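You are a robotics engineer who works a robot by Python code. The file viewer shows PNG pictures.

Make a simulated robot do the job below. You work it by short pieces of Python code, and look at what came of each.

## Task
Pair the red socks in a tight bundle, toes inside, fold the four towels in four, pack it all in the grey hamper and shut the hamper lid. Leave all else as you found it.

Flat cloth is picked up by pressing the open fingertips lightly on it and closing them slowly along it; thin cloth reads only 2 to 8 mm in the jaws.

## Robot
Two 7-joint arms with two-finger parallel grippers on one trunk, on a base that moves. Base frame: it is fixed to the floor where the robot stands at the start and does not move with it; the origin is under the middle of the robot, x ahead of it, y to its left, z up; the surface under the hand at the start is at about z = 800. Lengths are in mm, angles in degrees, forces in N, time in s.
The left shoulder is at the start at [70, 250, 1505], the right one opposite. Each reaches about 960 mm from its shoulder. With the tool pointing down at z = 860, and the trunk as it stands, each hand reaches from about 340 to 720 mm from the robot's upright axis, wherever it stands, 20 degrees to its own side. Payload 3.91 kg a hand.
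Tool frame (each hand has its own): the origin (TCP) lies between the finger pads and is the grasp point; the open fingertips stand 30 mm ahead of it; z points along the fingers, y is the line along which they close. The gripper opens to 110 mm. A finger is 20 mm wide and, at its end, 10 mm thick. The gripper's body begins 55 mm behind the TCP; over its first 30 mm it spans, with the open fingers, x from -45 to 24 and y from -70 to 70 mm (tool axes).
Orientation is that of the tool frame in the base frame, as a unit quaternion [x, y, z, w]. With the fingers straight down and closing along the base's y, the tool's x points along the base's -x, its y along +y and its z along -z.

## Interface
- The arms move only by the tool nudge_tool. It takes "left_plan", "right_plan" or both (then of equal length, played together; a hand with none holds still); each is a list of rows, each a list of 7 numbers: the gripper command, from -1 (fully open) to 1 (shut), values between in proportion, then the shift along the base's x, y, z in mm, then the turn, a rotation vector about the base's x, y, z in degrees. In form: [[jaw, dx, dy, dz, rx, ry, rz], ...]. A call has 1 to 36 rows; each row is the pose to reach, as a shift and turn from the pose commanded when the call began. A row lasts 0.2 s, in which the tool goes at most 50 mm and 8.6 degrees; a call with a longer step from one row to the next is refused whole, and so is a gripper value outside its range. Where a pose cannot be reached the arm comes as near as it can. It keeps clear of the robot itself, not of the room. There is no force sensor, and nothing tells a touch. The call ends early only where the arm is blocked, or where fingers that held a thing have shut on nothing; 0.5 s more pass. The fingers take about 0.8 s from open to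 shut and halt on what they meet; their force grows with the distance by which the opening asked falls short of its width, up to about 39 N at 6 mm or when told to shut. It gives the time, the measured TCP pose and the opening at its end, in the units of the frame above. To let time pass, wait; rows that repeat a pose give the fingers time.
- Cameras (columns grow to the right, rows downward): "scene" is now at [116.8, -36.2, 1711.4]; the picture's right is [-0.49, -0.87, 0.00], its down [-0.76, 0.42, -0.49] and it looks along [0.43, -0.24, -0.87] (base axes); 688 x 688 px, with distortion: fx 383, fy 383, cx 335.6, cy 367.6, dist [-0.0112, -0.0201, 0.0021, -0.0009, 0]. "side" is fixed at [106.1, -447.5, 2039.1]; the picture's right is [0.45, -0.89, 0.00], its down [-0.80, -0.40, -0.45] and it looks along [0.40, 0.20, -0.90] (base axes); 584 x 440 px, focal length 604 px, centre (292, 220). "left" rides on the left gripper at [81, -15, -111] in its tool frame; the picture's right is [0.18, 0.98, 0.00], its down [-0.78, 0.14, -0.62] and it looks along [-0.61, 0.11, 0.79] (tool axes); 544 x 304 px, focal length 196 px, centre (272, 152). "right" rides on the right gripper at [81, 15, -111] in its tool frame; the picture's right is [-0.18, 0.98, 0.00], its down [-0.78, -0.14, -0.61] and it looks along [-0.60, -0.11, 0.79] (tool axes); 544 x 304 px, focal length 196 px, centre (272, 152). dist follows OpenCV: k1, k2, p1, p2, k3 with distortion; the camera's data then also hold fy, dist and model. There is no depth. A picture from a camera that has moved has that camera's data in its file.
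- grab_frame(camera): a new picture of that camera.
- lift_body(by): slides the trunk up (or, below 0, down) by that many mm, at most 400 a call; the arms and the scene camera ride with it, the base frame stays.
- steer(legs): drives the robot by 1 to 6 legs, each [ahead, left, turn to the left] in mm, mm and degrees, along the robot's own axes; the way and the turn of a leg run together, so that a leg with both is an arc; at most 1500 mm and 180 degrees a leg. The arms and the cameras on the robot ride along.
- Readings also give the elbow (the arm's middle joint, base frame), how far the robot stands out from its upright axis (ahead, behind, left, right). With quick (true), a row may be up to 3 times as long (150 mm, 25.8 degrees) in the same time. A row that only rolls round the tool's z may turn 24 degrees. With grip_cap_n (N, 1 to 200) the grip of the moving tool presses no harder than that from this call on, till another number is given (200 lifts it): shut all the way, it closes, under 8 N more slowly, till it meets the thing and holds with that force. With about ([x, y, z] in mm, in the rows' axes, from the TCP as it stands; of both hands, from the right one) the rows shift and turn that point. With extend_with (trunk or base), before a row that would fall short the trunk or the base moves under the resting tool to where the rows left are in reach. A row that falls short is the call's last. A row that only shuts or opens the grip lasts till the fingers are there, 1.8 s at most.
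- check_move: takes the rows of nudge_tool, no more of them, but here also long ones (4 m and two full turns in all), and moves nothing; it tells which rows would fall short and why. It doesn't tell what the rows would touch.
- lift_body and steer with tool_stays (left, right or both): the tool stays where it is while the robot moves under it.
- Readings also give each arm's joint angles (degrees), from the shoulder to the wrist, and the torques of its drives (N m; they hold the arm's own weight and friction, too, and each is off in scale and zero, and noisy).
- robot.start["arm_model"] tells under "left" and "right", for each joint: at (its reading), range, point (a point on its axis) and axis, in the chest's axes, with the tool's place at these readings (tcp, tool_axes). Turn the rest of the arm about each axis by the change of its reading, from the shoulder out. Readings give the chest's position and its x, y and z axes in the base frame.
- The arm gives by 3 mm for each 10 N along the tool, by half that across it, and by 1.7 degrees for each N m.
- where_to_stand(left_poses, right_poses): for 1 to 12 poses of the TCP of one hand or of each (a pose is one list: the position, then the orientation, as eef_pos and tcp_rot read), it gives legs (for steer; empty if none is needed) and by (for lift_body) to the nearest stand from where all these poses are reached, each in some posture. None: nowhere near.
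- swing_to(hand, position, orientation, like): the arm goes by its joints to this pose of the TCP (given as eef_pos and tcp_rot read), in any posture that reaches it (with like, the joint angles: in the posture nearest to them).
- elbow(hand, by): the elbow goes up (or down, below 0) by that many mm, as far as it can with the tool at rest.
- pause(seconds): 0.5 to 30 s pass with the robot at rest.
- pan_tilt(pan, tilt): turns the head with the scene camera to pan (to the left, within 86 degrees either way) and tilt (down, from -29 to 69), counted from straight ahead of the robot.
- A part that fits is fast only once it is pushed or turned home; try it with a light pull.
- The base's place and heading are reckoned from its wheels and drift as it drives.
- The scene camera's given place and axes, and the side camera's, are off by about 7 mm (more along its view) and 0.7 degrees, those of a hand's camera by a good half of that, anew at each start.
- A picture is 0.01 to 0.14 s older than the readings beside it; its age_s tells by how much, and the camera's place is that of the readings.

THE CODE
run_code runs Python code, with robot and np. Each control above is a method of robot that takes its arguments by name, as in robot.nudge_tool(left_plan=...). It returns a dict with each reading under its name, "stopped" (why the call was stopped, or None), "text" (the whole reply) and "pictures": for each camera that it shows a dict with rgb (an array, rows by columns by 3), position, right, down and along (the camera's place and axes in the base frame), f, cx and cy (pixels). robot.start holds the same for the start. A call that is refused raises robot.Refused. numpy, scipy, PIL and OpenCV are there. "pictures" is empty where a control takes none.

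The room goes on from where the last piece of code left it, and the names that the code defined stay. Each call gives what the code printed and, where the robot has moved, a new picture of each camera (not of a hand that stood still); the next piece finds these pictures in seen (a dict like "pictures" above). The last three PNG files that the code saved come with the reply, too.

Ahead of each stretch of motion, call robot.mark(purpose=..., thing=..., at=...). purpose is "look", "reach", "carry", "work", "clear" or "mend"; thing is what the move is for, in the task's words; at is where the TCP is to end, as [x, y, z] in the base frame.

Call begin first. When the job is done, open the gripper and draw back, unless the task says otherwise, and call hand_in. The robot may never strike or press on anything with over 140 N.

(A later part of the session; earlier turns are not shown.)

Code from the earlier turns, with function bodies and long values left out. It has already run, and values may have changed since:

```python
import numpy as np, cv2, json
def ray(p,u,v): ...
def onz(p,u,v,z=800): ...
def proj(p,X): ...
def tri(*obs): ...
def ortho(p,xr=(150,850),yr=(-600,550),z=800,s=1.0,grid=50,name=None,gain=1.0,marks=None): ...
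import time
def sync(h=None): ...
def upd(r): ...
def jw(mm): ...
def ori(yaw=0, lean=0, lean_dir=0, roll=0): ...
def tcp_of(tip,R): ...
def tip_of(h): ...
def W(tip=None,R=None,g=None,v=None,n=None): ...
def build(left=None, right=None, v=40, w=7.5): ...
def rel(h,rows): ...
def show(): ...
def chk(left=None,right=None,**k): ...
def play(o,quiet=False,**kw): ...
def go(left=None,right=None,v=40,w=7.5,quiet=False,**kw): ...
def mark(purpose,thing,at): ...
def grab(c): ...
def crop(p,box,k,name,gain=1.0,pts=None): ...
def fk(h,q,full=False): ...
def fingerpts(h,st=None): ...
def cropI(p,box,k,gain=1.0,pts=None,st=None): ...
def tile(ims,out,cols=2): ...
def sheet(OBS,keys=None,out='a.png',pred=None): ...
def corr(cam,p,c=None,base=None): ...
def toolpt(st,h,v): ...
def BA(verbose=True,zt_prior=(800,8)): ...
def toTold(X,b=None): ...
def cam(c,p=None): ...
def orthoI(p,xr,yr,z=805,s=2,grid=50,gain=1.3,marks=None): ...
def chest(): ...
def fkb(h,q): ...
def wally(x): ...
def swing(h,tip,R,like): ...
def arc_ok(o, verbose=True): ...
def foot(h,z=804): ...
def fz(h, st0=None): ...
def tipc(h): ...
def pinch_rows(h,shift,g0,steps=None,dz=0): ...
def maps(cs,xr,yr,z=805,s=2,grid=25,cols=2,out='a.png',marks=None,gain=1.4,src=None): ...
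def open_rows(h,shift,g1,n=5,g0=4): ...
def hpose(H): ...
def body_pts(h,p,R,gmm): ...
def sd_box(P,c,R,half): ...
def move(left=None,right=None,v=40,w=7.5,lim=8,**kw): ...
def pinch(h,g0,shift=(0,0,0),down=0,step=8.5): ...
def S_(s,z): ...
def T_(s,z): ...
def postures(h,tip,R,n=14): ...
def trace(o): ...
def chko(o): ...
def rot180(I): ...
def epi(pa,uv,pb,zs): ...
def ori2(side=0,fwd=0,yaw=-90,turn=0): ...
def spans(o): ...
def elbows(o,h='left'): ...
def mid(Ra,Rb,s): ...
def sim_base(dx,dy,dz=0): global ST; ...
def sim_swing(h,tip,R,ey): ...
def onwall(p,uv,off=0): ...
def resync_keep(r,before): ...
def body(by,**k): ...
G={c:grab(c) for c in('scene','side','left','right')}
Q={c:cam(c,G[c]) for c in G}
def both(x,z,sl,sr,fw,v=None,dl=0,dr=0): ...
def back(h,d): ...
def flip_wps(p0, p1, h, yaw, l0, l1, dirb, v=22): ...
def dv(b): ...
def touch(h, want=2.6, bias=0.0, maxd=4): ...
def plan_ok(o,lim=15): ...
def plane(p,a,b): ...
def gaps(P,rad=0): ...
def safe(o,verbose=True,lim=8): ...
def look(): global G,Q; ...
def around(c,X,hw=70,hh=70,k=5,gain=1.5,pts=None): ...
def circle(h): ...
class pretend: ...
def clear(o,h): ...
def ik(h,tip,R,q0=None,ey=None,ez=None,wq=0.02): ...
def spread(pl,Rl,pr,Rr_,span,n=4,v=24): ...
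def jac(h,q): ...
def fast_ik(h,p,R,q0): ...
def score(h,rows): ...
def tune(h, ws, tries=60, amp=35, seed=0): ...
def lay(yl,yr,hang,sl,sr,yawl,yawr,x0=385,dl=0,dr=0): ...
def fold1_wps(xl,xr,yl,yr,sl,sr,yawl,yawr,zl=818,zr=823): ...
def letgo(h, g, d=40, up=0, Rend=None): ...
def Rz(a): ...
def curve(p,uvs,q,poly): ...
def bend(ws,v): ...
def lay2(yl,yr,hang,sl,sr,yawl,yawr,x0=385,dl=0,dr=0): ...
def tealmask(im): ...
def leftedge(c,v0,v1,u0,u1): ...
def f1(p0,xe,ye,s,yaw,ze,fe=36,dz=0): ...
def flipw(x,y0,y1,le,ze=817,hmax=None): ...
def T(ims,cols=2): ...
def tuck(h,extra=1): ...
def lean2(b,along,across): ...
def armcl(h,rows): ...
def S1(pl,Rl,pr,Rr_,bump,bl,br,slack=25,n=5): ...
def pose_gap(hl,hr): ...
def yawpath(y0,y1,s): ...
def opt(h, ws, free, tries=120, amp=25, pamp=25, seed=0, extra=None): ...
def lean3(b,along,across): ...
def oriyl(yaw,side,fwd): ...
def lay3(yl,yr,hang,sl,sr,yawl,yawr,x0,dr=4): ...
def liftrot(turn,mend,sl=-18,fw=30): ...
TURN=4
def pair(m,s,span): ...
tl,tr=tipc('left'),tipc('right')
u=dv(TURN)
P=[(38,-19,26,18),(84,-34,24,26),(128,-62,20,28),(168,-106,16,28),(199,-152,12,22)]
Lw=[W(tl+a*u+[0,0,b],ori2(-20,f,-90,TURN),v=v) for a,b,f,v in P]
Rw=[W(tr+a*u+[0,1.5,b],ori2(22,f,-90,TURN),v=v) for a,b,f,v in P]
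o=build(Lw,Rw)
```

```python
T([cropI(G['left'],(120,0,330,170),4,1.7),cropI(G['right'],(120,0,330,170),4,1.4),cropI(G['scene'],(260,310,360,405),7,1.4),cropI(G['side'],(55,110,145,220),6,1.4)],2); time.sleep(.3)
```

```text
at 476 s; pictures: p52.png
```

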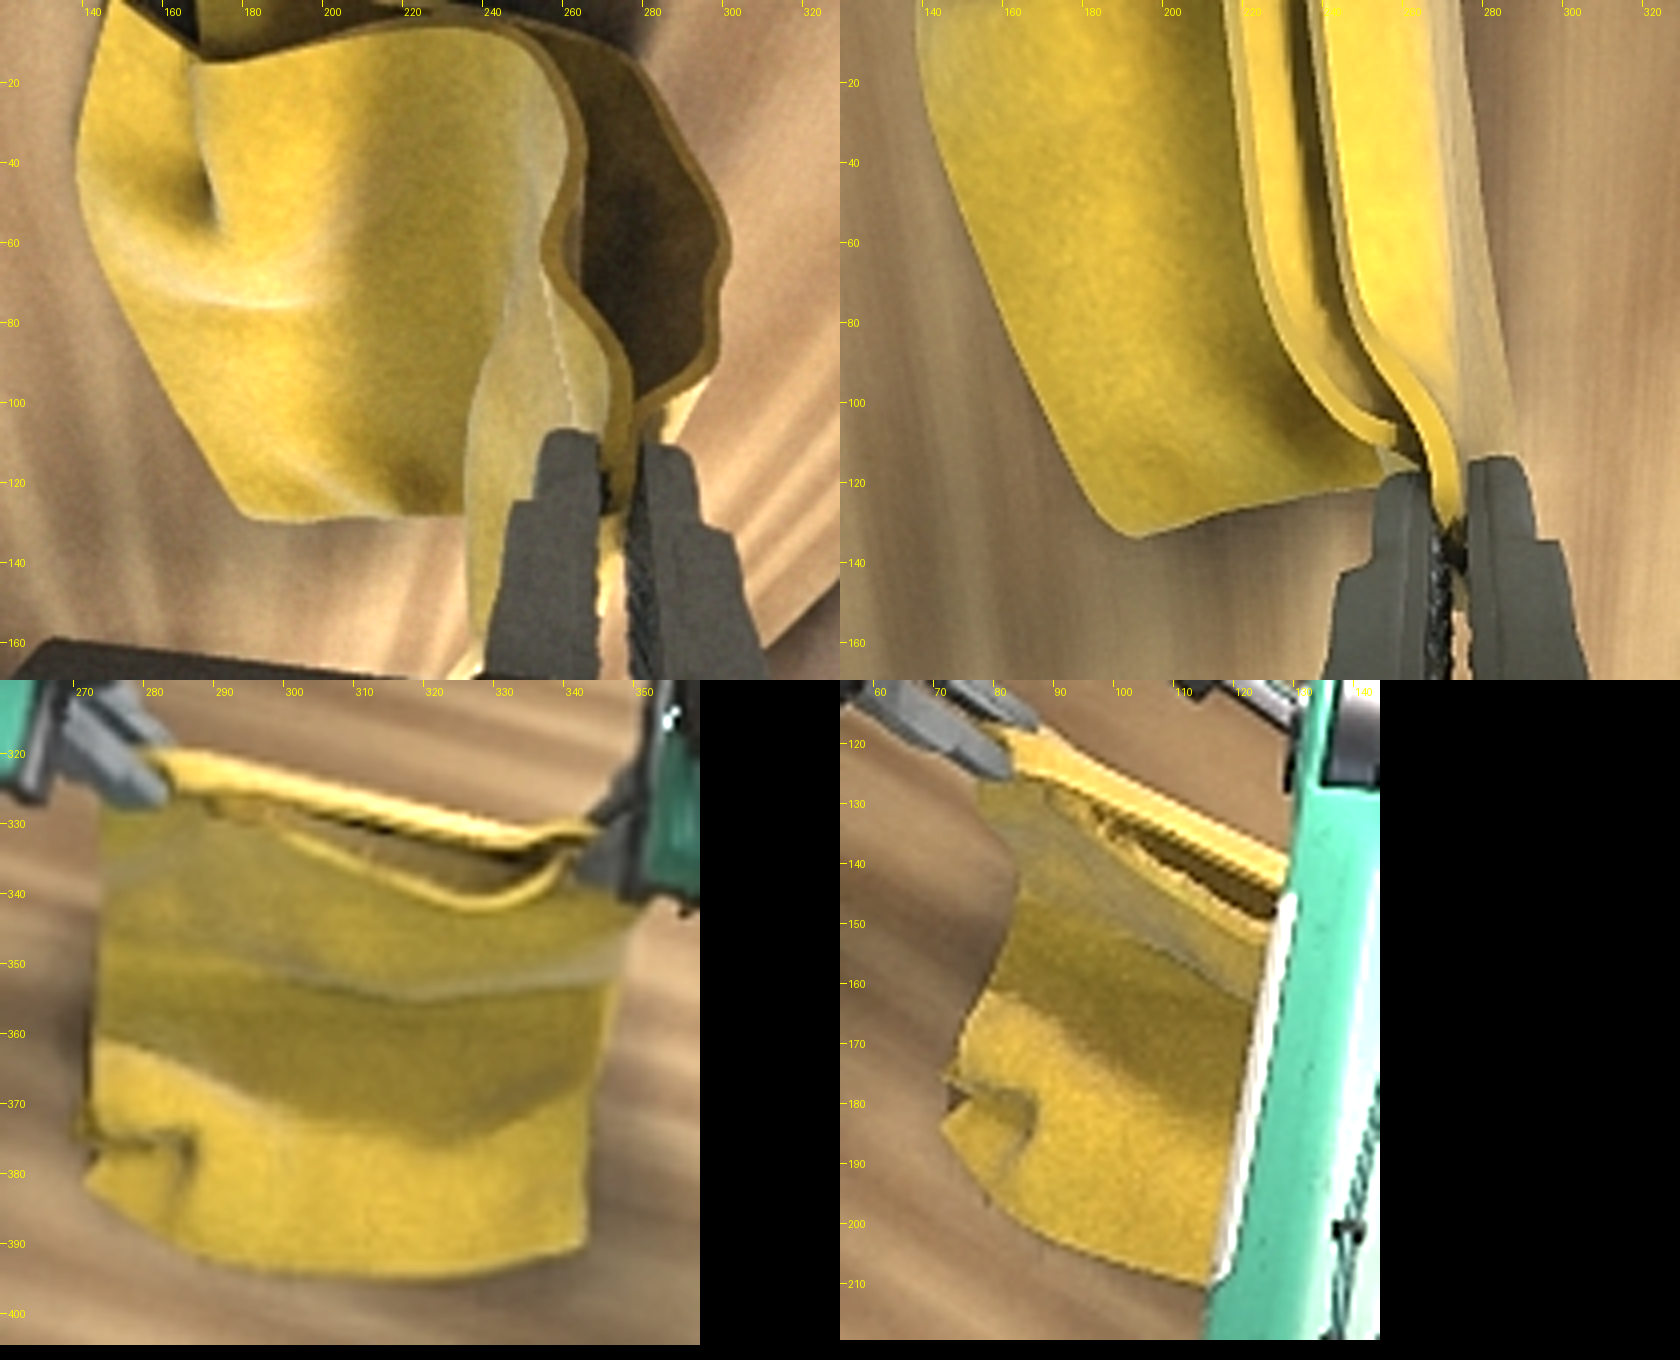

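```python
def both(P,yl,yr,sl=-20,sr=22,yawl=-90,yawr=-90,dr=5,dxr=0):
    return [W([x,yl,z],ori2(sl,f,yawl),v=v) for x,z,f,v in P],[W([x+dxr,yr,z+dr],ori2(sr,f,yawr),v=v) for x,z,f,v in P]
P=[(592,1000,16,26),(555,1068,20,28),(505,1076,22,24),(450,1050,24,26),(395,1016,24,28),(340,968,22,28),(298,922,18,22)]
Lw,Rw=both(P,316,149)
o=build(Lw,Rw); print(spans(o).round()); print(plan_ok(o,8))
```

```text
[168. 167. 167. 167. 167. 167. 167. 167. 167. 167. 167. 167. 167. 167. 167. 167. 167. 167.]
left 18 rows; elbow end [-131.7  450.  1120.8] y range 404.0 454.0 ik err 0.0 q4 61.0 114.0 q6 -89.0 q7 -89.0 -80.0 {}
right 18 rows; elbow end [ -53.3 -164.7 1094.7] y range -165.0 -91.0 ik err 0.0 q4 62.0 111.0 q6 -89.0 q7 108.0 124.0 {}
check: every row is in reach
True
at 476 s; pictures: scene, side
```

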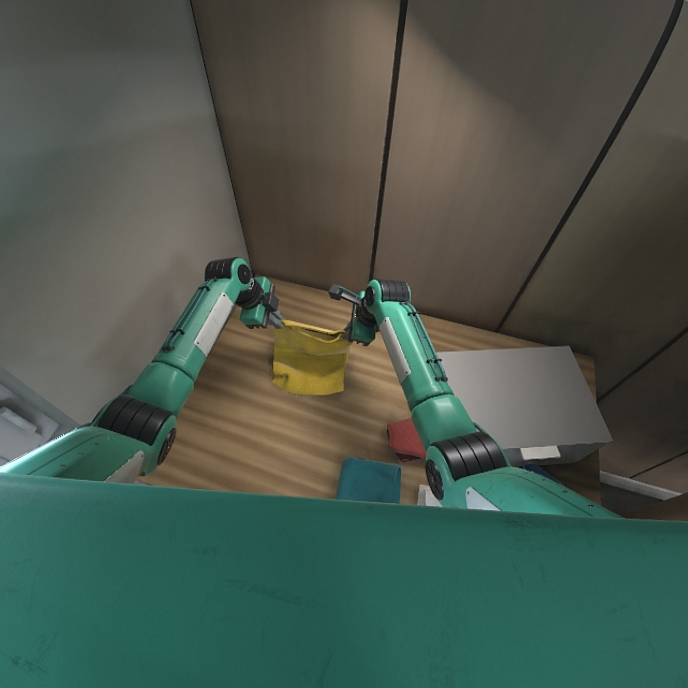

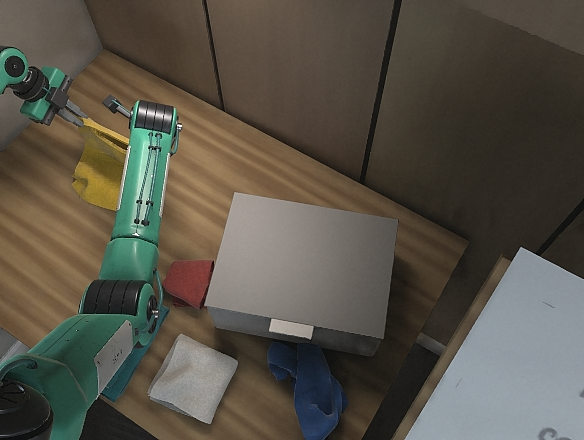

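```python
mark('mend','yellow towel',o['left'][-1][0]); play(o); look()
T([orthoI(Q['scene'],(250,550),(80,380),805,2.4),orthoI(Q['side'],(250,550),(80,380),805,2.4),cropI(G['left'],(200,0,440,170),3,1.5),cropI(G['right'],(200,0,440,170),3,1.4)],2); time.sleep(.3)
```

```text
rows 18 t 480.1 wall 7
left tip [298.5 315.9 922.7] err [0.5 0.1 0.6] w 6.8 elb [-133.0, 444.0, 1120.1] q [-13.7, 22.0, -10.4, 111.5, 36.7, -72.8, -86.9]
right tip [297.2 150.3 929.4] err [-0.9  1.2  2.3] w 4.7 elb [-52.1, -170.1, 1093.0] q [-13.0, -2.3, -33.5, 107.5, -2.5, -70.0, 124.9]
at 480 s; pictures: scene, right, left, side, p53.png
```

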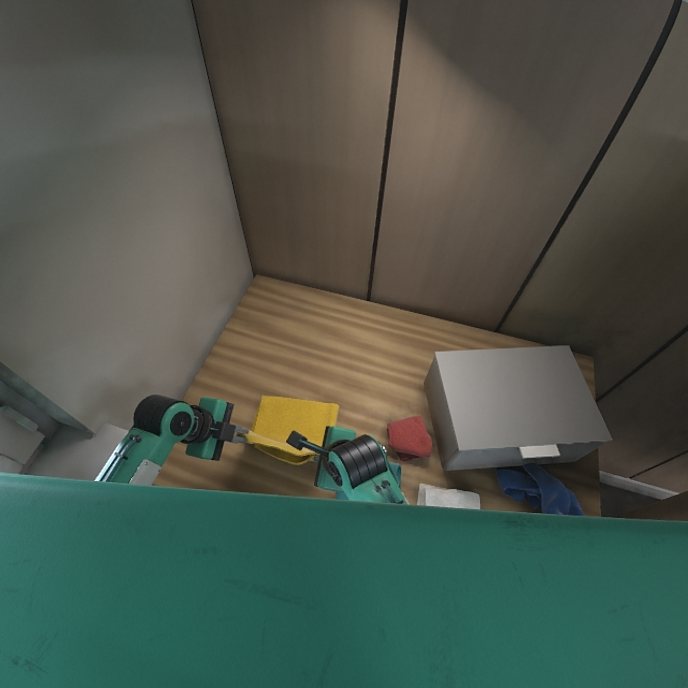

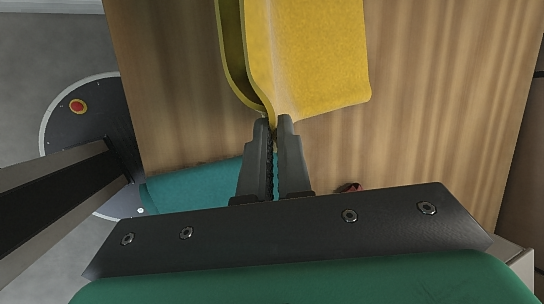

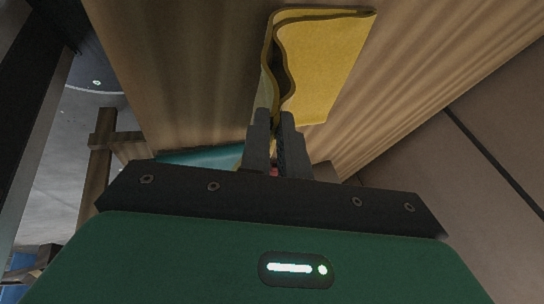

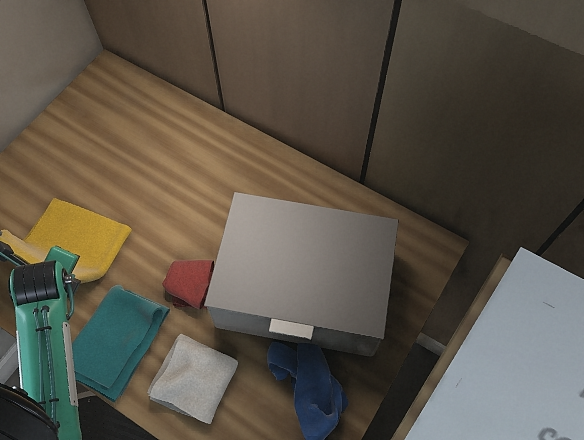

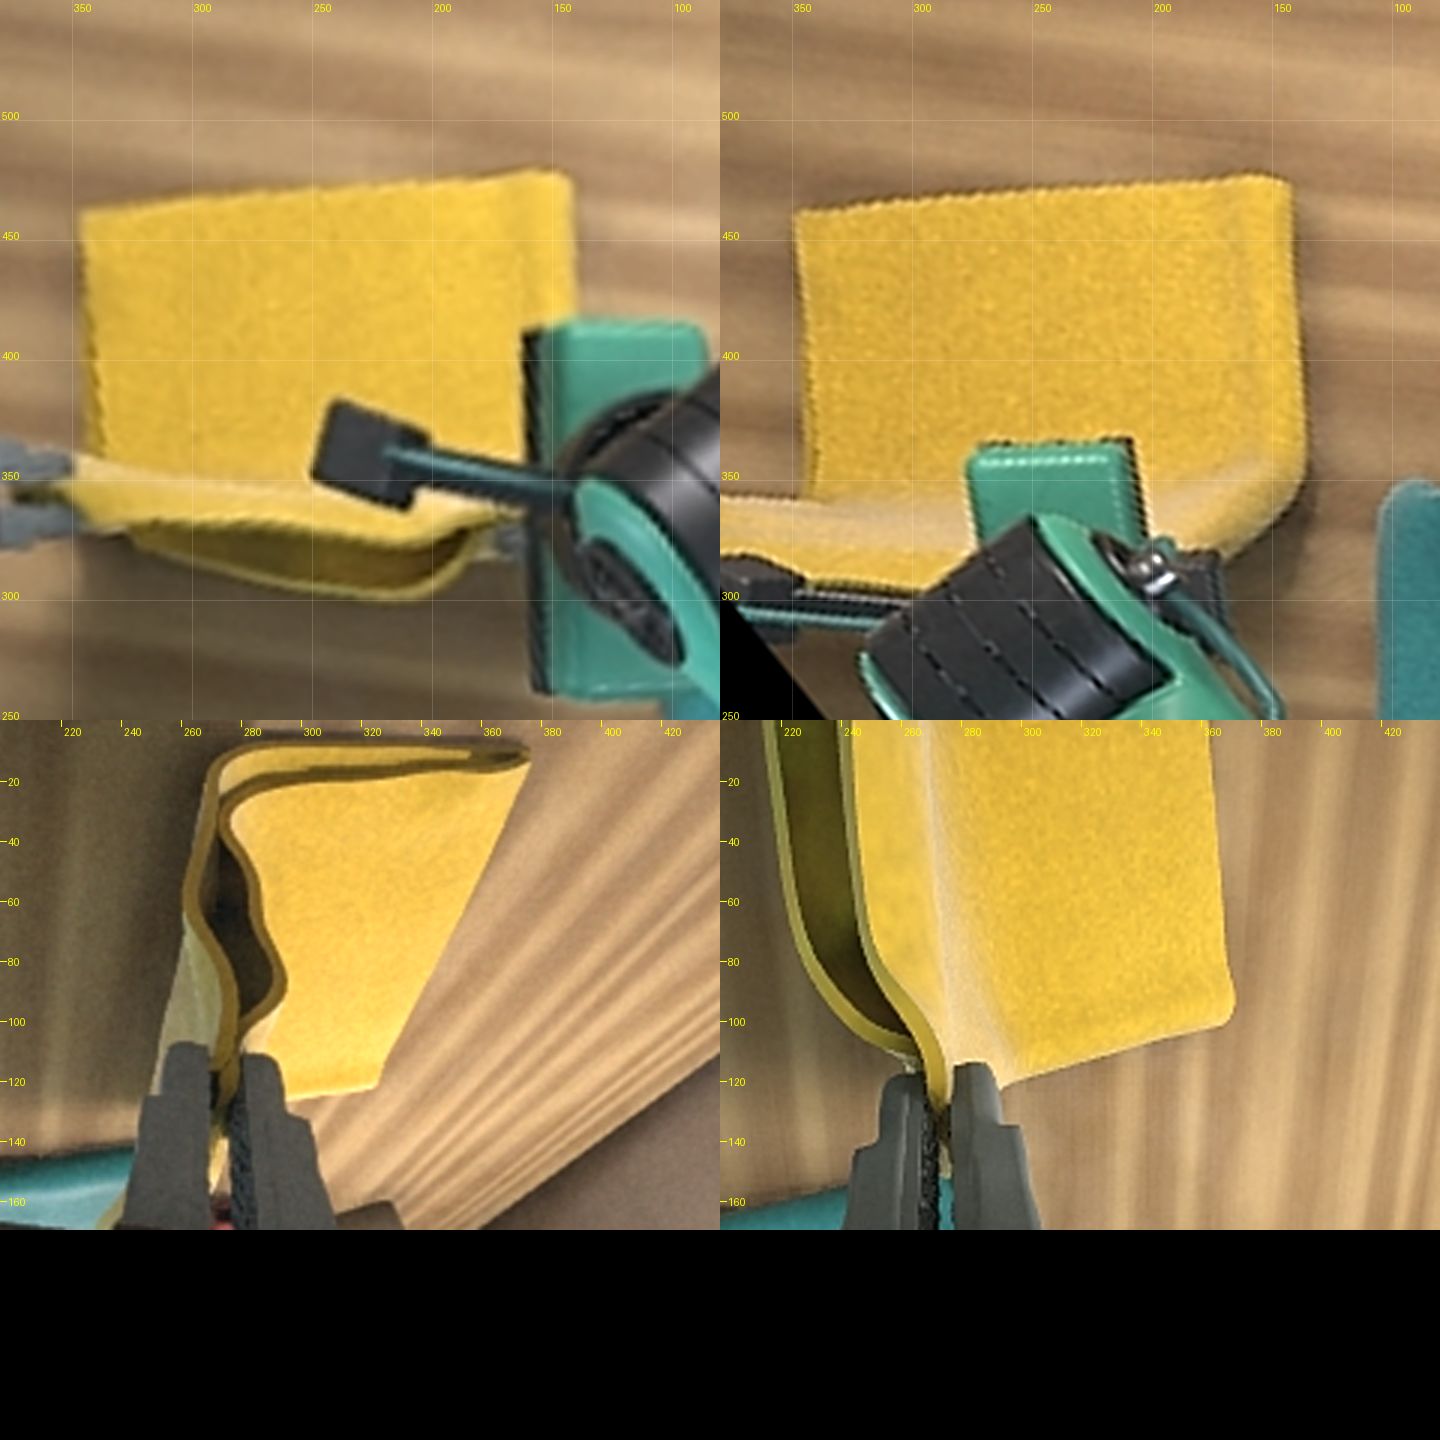

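```python
P=[(245,908,8,22),(192,903,-3,20)]
Lw,Rw=both(P,314,147); Rw[-1]['tip']+=[4,0,0]
o=build(Lw,Rw)
if plan_ok(o,8):
    mark('work','yellow towel',o['left'][-1][0]); play(o); look()
    T([orthoI(Q['scene'],(220,470),(90,380),805,2.4),orthoI(Q['side'],(220,470),(90,380),805,2.4),orthoI(Q['left'],(220,470),(90,380),805,2.4),orthoI(Q['right'],(220,470),(90,380),805,2.4)],2); time.sleep(.3)
```

```text
left 6 rows; elbow end [-161.4  454.3 1129. ] y range 445.0 454.0 ik err 0.0 q4 111.0 113.0 q6 -89.0 q7 -85.0 -79.0 {}
right 6 rows; elbow end [ -88.  -159.8 1102. ] y range -168.0 -160.0 ik err 0.0 q4 107.0 108.0 q6 -84.0 q7 125.0 127.0 {}
check: every row is in reach
rows 6 t 481.9 wall 4
left tip [192.4 314.3 903.8] err [0.3 0.4 0.7] w 6.8 elb [-161.9, 458.0, 1133.0] q [-18.2, 24.9, -11.7, 113.6, 39.6, -88.0, -78.6]
right tip [195.2 148.1 909.8] err [-1.   1.   1.8] w 4.3 elb [-90.8, -160.1, 1103.9] q [-18.7, -4.7, -31.9, 108.5, 5.8, -83.5, 126.4]
at 482 s; pictures: scene, right, left, side, p54.png
```

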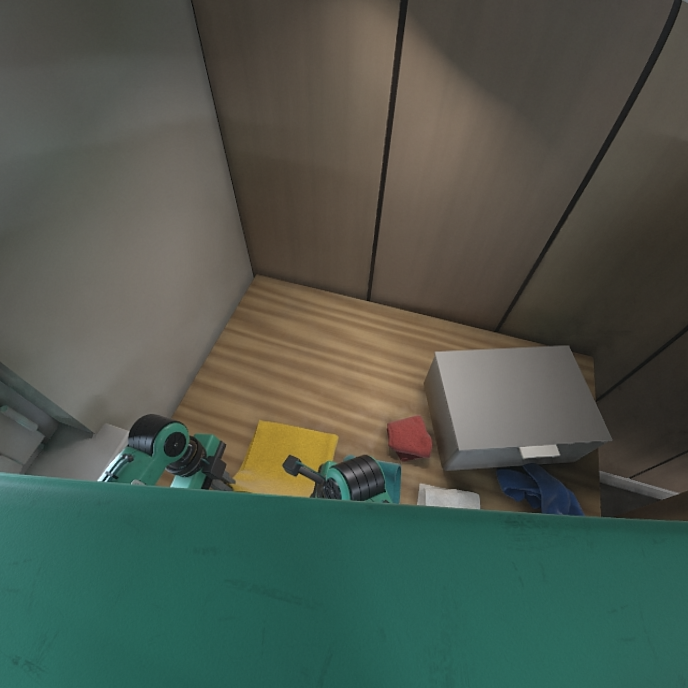

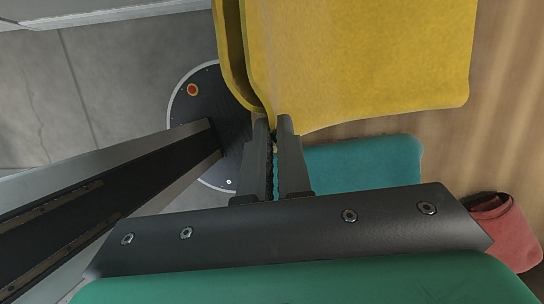

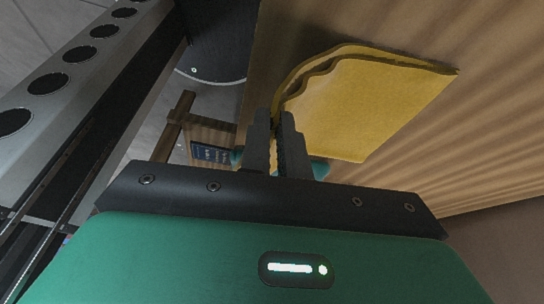

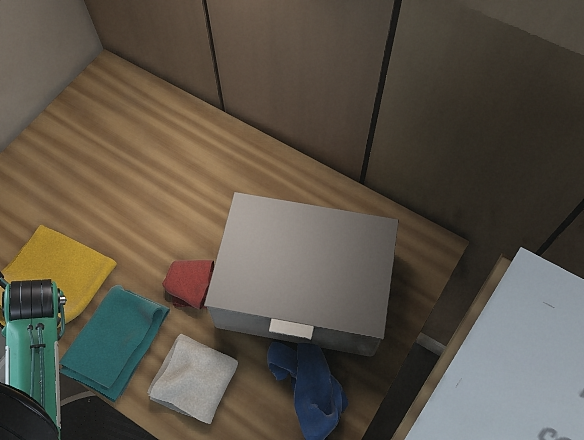

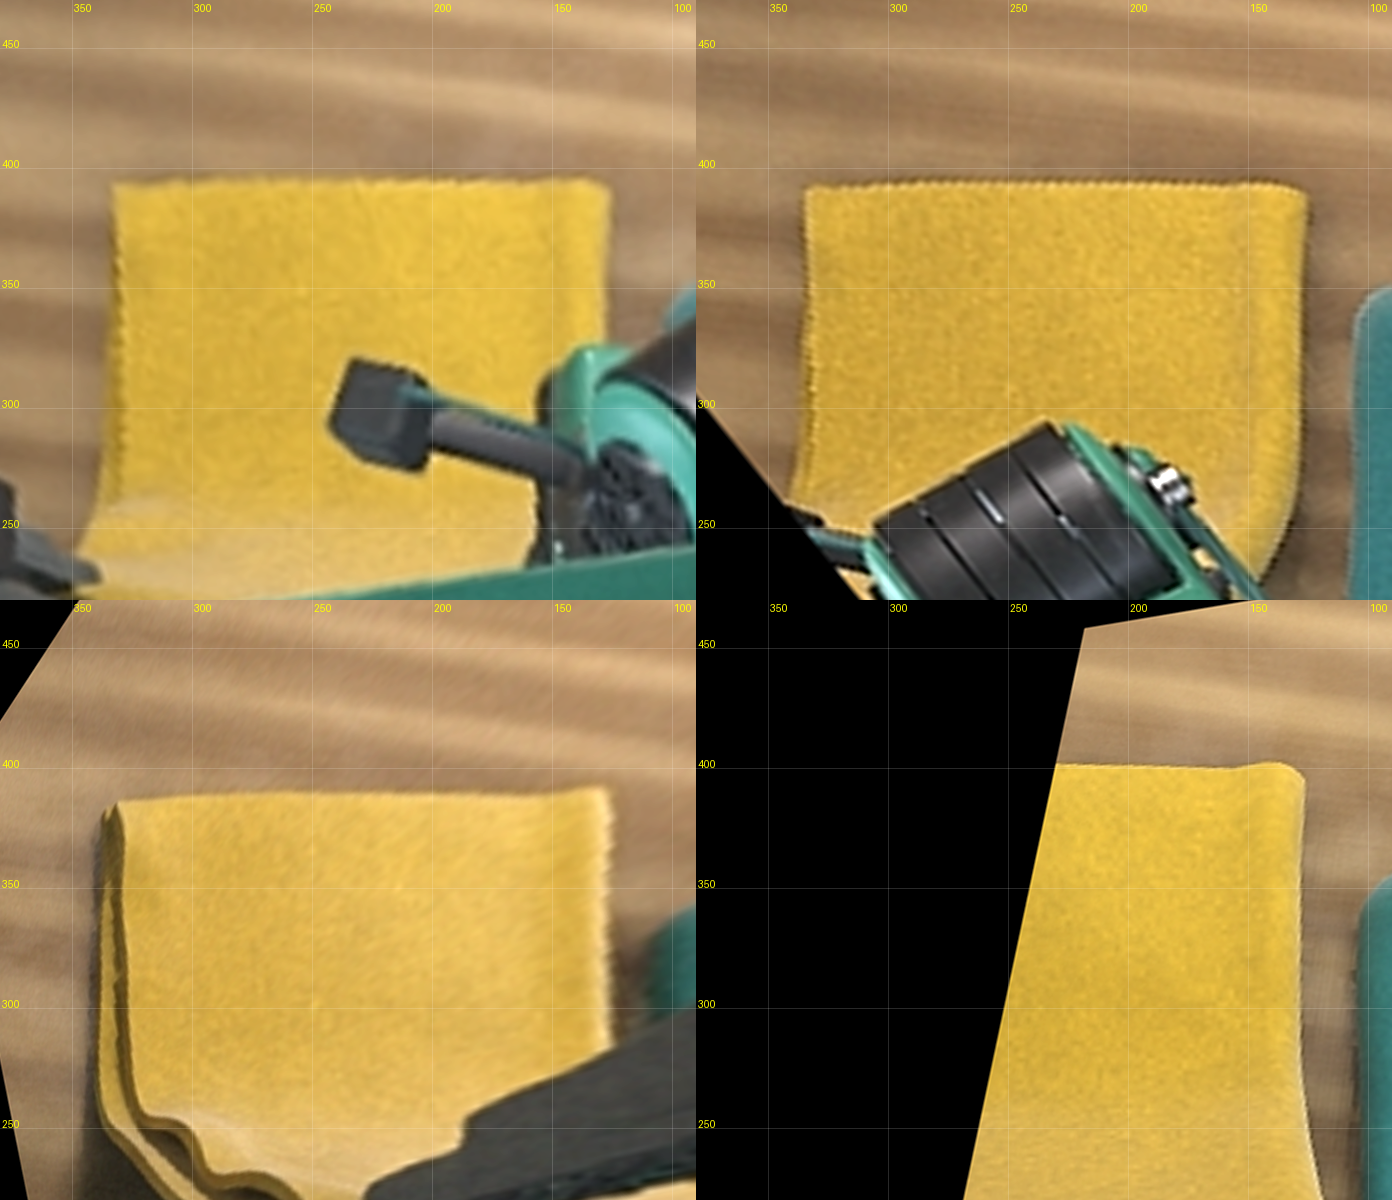

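```python
P=[(236,915,-8,20),(290,906,-16,22),(338,868,-25,22),(358,836,-32,14),(366,820,-36,10)]
Lw,Rw=both(P,316,148,dr=8)
for i,w_ in enumerate(Rw): w_['tip']+=[5+1.5*i,0,0]
o=build(Lw,Rw)
if plan_ok(o,8):
    mark('work','yellow towel',o['left'][-1][0]); play(o); look()
    T([orthoI(Q['scene'],(220,470),(90,380),810,2.4),orthoI(Q['side'],(220,470),(90,380),810,2.4),cropI(G['left'],(150,0,390,190),3,1.5),cropI(G['right'],(150,0,390,190),3,1.4)],2); time.sleep(.3)
```

```text
left 13 rows; elbow end [ 154.2  390.7 1149.2] y range 391.0 458.0 ik err 0.0 q4 41.0 112.0 q6 -105.0 q7 -85.0 -75.0 {'hand-table': (31, 12)}
right 13 rows; elbow end [ 187.6  -78.1 1137.9] y range -148.0 -78.0 ik err 0.0 q4 44.0 107.0 q6 -99.0 q7 117.0 126.0 {'hand-table': (31, 12)}
check: every row is in reach
rows 13 t 485.2 wall 8
left tip [367.1 315.5 820.6] err [ 1.1 -0.3  0.5] w 6.8 elb [149.0, 393.1, 1146.0] q [28.3, 9.4, -23.8, 43.2, 42.2, -102.6, -84.1]
right tip [377.6 150.1 829.2] err [0.6 1.9 1.1] w 4.3 elb [189.0, -96.1, 1132.1] q [23.5, -8.8, -17.6, 46.7, 35.5, -92.9, 119.7]
at 485 s; pictures: scene, right, left, side, p55.png
```

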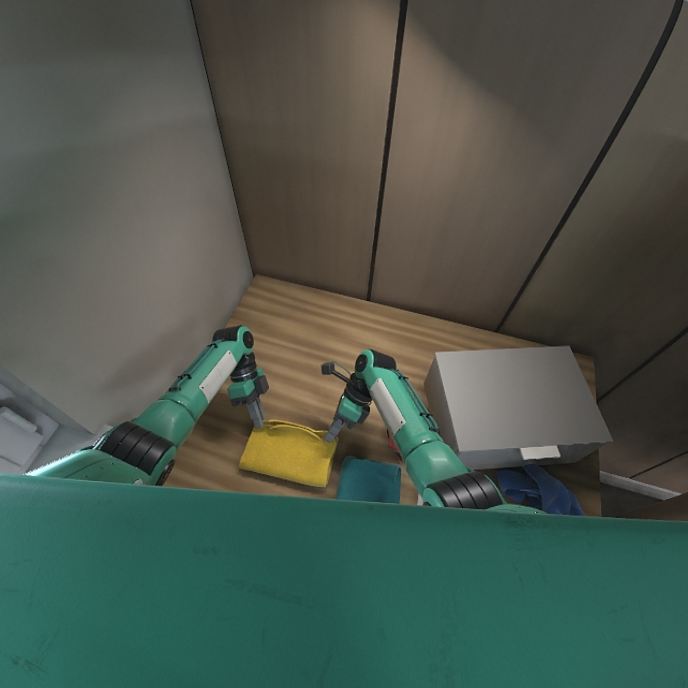

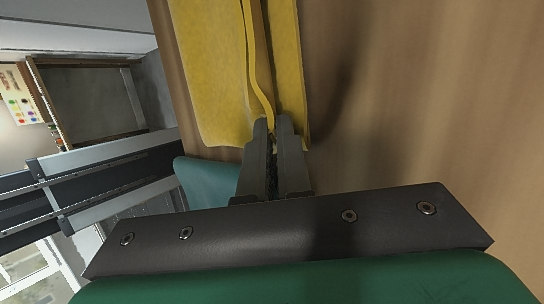

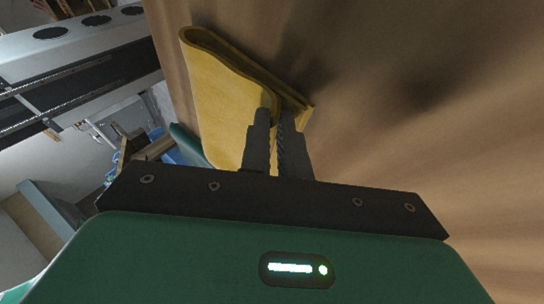

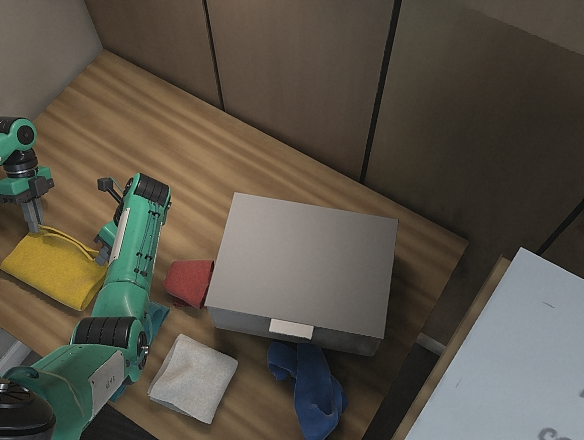

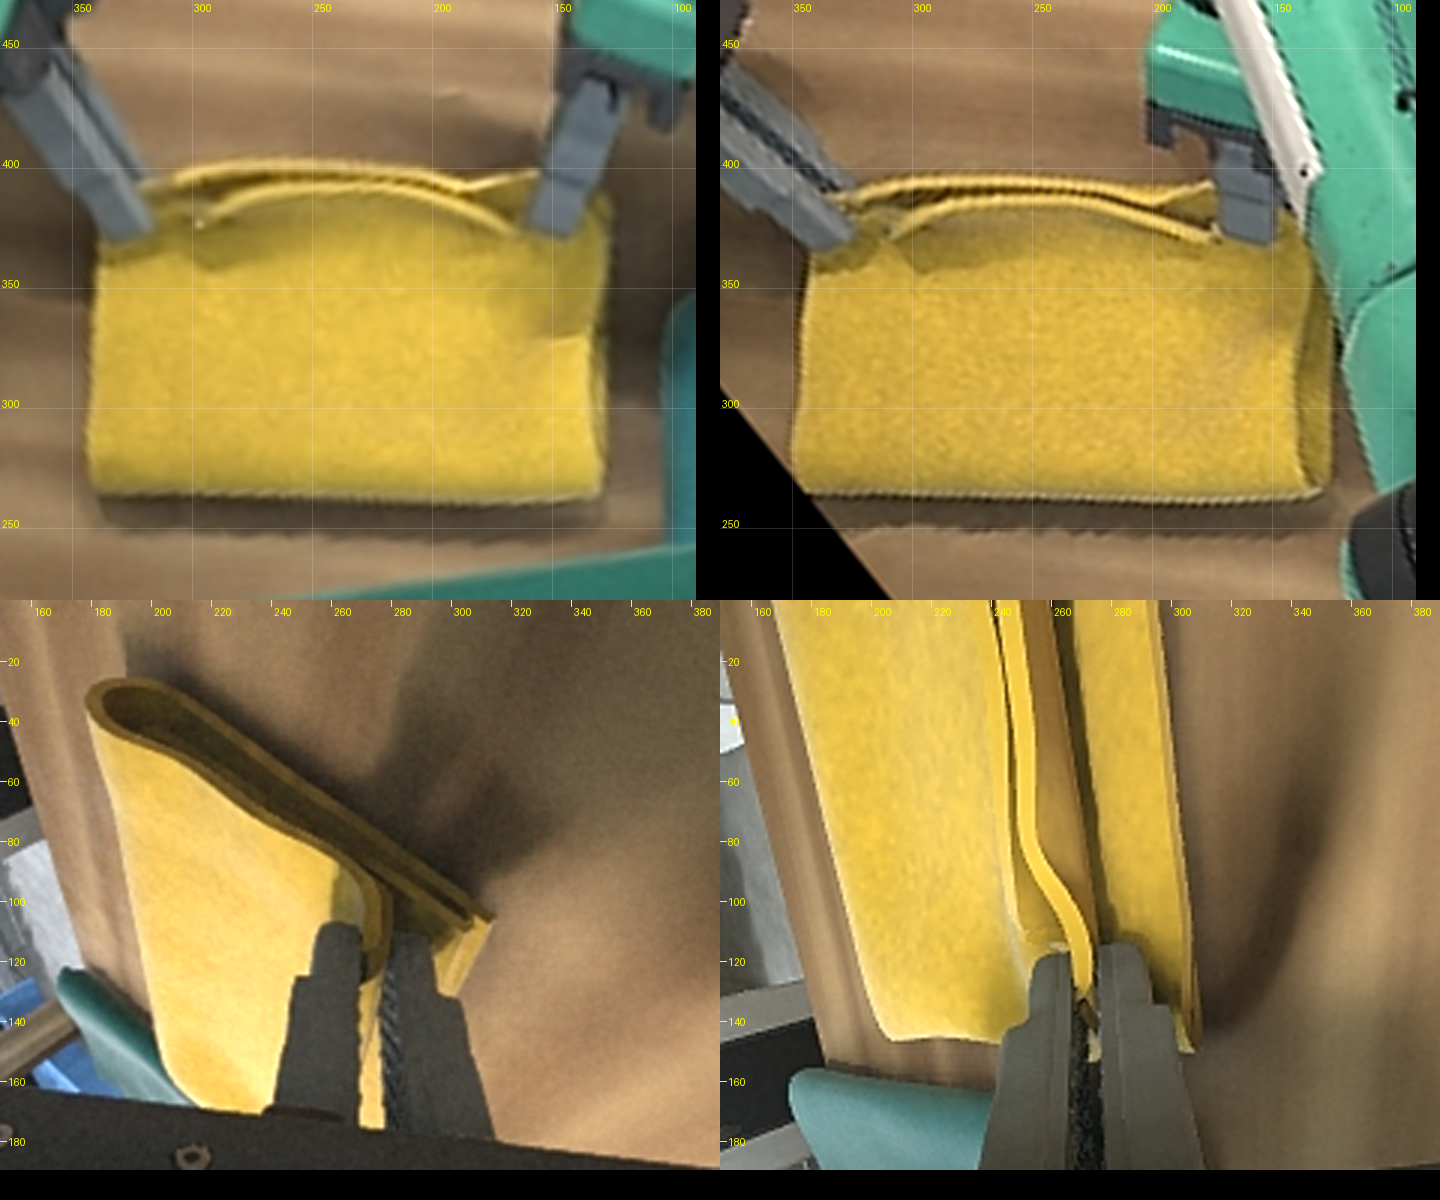

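```python
Lw=letgo('left',24,26,up=8)(tipc('left'),6.8); Rw=letgo('right',22,26,up=8)(tipc('right'),4.3)
Lw+=[W([392,335,895],ori2(-18,-22,-78),v=24),W([420,340,960],ori2(-15,0,-50),g=36)]
Rw+=[W([395,115,905],ori2(18,-22,-80),v=24),W([385,30,985],ori2(8,0,-60),g=36)]
o=build(Lw,Rw)
if plan_ok(o,8):
    mark('clear','yellow towel',o['left'][-1][0]); play(o); look()
    T([orthoI(Q['scene'],(220,470),(90,380),812,2.4),orthoI(Q['side'],(220,470),(90,380),812,2.4),orthoI(Q['side'],(180,470),(-500,-210),812,2.4,gain=2.2),orthoI(Q['scene'],(180,470),(-500,-210),812,2.4,gain=2.6)],2); time.sleep(.3)
```

```text
left 11 rows; elbow end [  55.7  438.7 1119.3] y range 396.0 445.0 ik err 0.0 q4 45.0 92.0 q6 -106.0 q7 -83.0 -40.0 {'hand-table': (32, 0)}
right 11 rows; elbow end [ 129.2 -250.3 1105.2] y range -250.0 -96.0 ik err 0.0 q4 47.0 107.0 q6 -103.0 q7 107.0 122.0 {'hand-table': (33, 0)}
check: every row is in reach
rows 11 t 488.6 wall 4
left tip [419.9 339.9 960.7] err [ 0.  -0.2  0.7] w 36.0 elb [52.8, 411.9, 1111.9] q [13.6, 13.4, -10.9, 92.0, 31.0, -101.6, -43.4]
right tip [384.3  29.6 985.9] err [-0.7 -0.2  0.9] w 35.6 elb [127.0, -251.2, 1105.0] q [11.1, 12.8, -33.4, 107.1, 23.1, -103.0, 106.8]
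at 489 s; pictures: scene, right, left, side, p56.png
```

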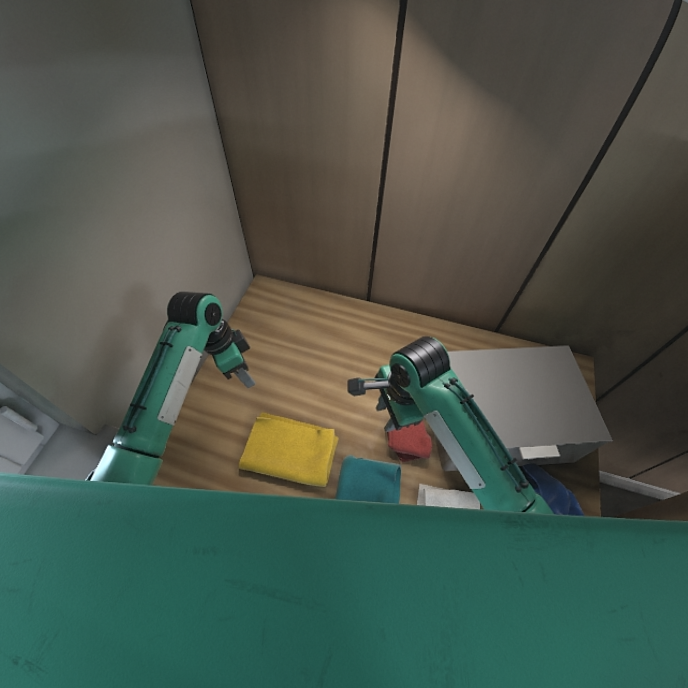

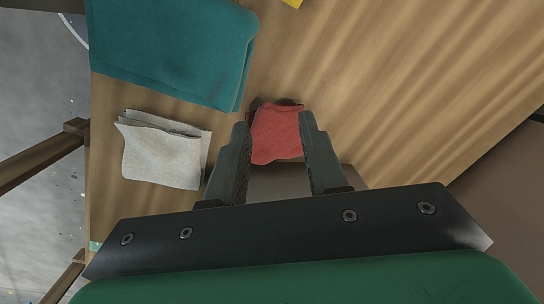

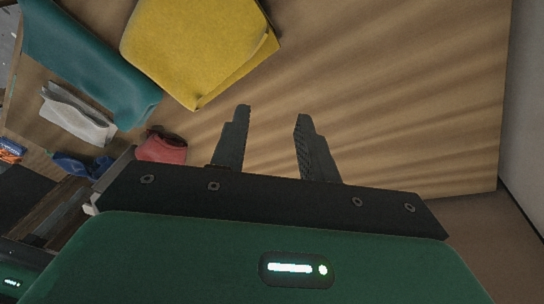

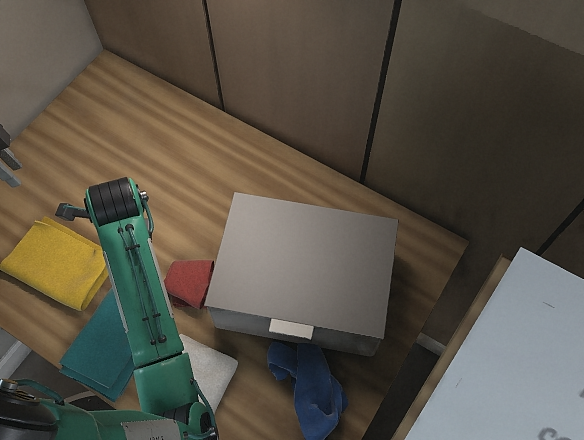

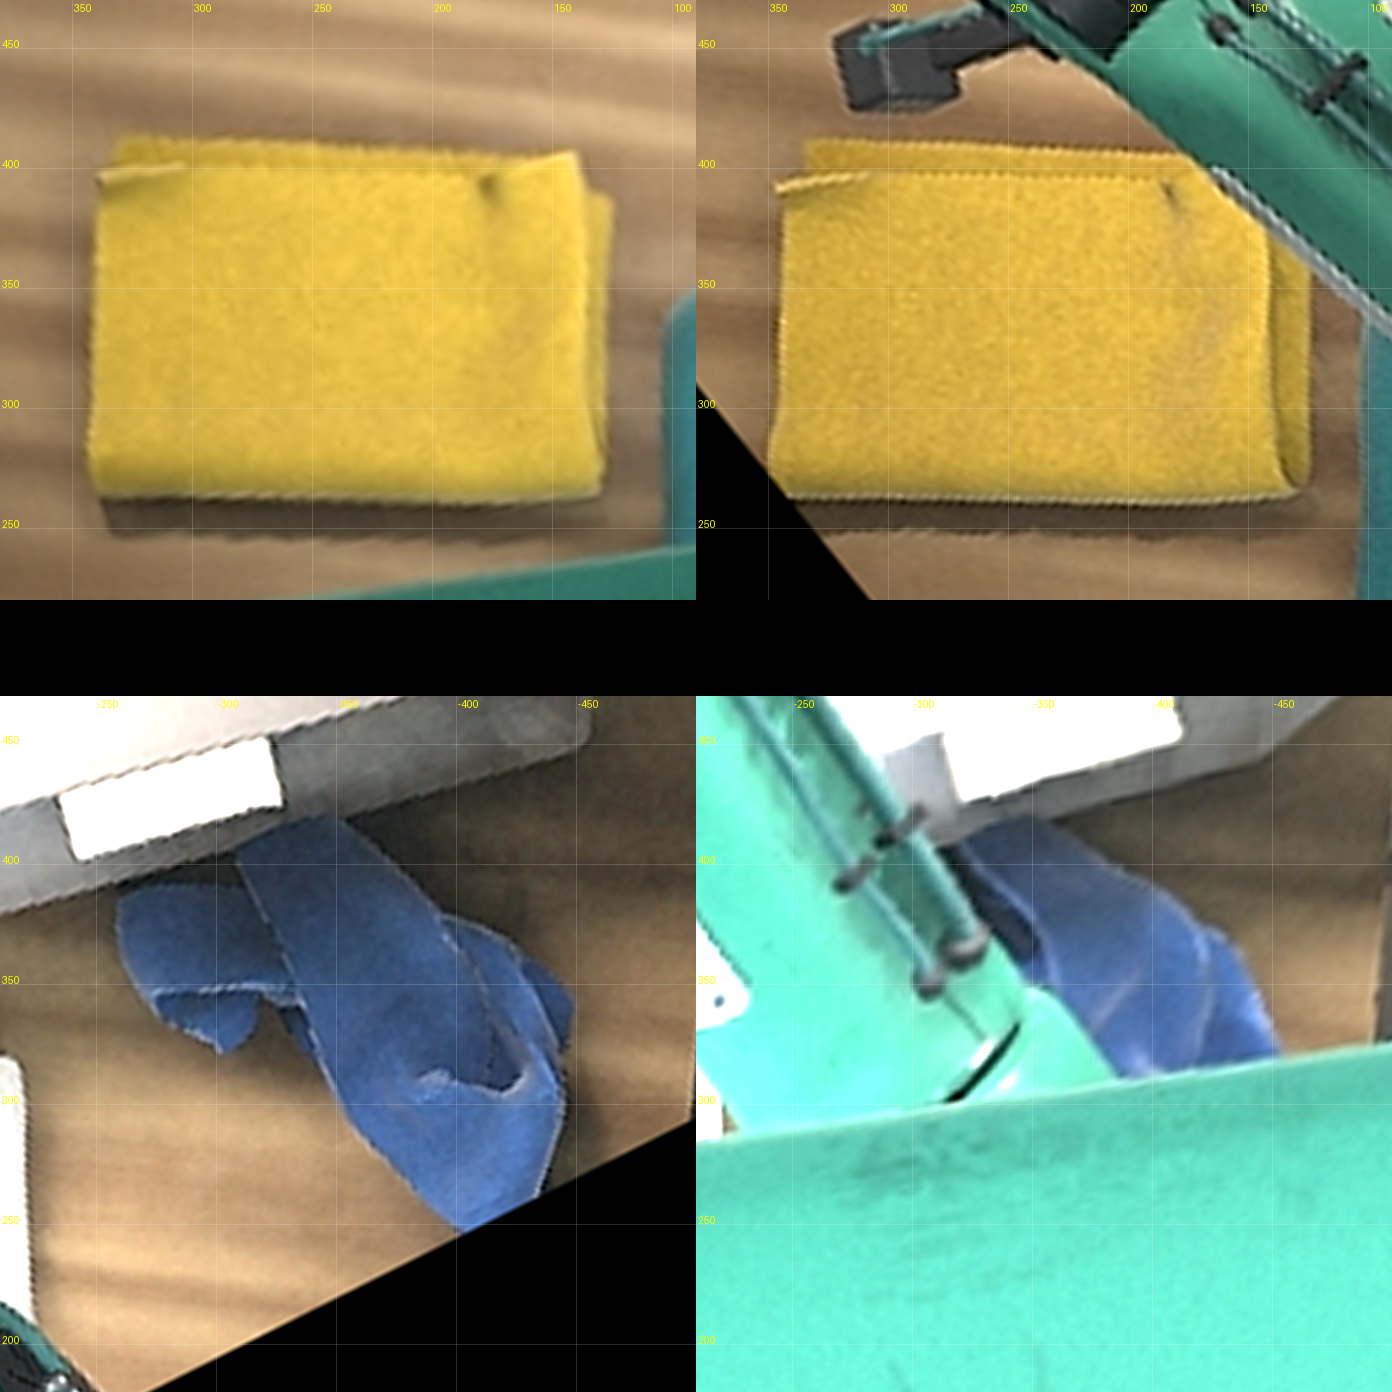

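```python
ims=[]
for k in range(4): ims.append(grab('side')['rgb'].astype(float))
Gs=dict(G['side']); Gs['rgb']=np.clip(np.mean(ims,0),0,255).astype(np.uint8)
T([cropI(Gs,(255,325,355,440),9,2.4),cropI(G['left'],(40,135,125,190),10,2.6)],2); time.sleep(.3)
```

```text
at 489 s; pictures: p57.png
```

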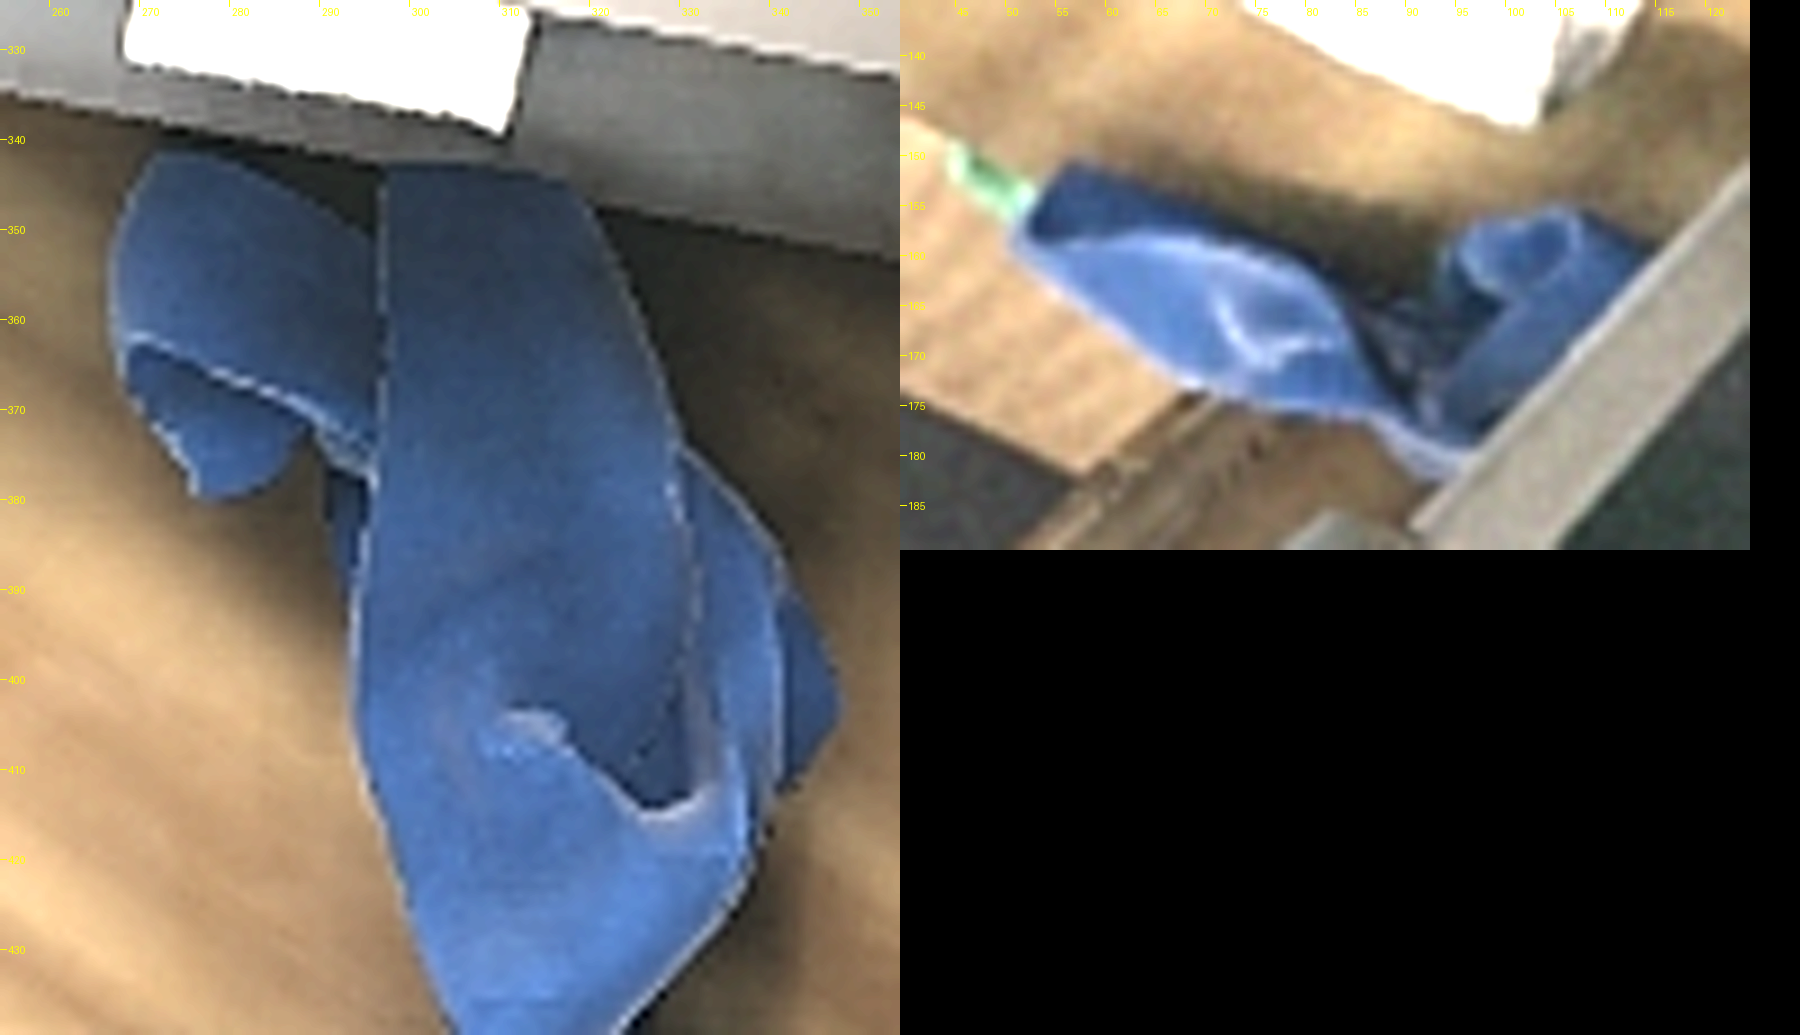

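```python
Rh=ori(-66,16,18)
ws=[W([318,-110,1005],ori(-62,10,40),g=40),W([298,-245,965],ori(-65,14,22)),W([306,-305,895],Rh,v=26)]
o=build(right=ws)
if plan_ok(o,20):
    mark('reach','blue towel',o['right'][-1][0]); play(o); look()
    T([cropI(G['right'],(100,0,420,200),4,1.9)],1); time.sleep(.3)
```

```text
right 12 rows; elbow end [ -74.4 -466.5 1219.5] y range -471.0 -280.0 ik err 0.0 q4 112.0 129.0 q6 -103.0 q7 93.0 107.0 {'hand-hamper': (42, 9), 'arm-easel': (-25, 9), 'upper-easel': (-35, 9), 'elbow-easel': (-50, 9)}
NOT SAFE
at 489 s; pictures: none, as the robot has not moved
```

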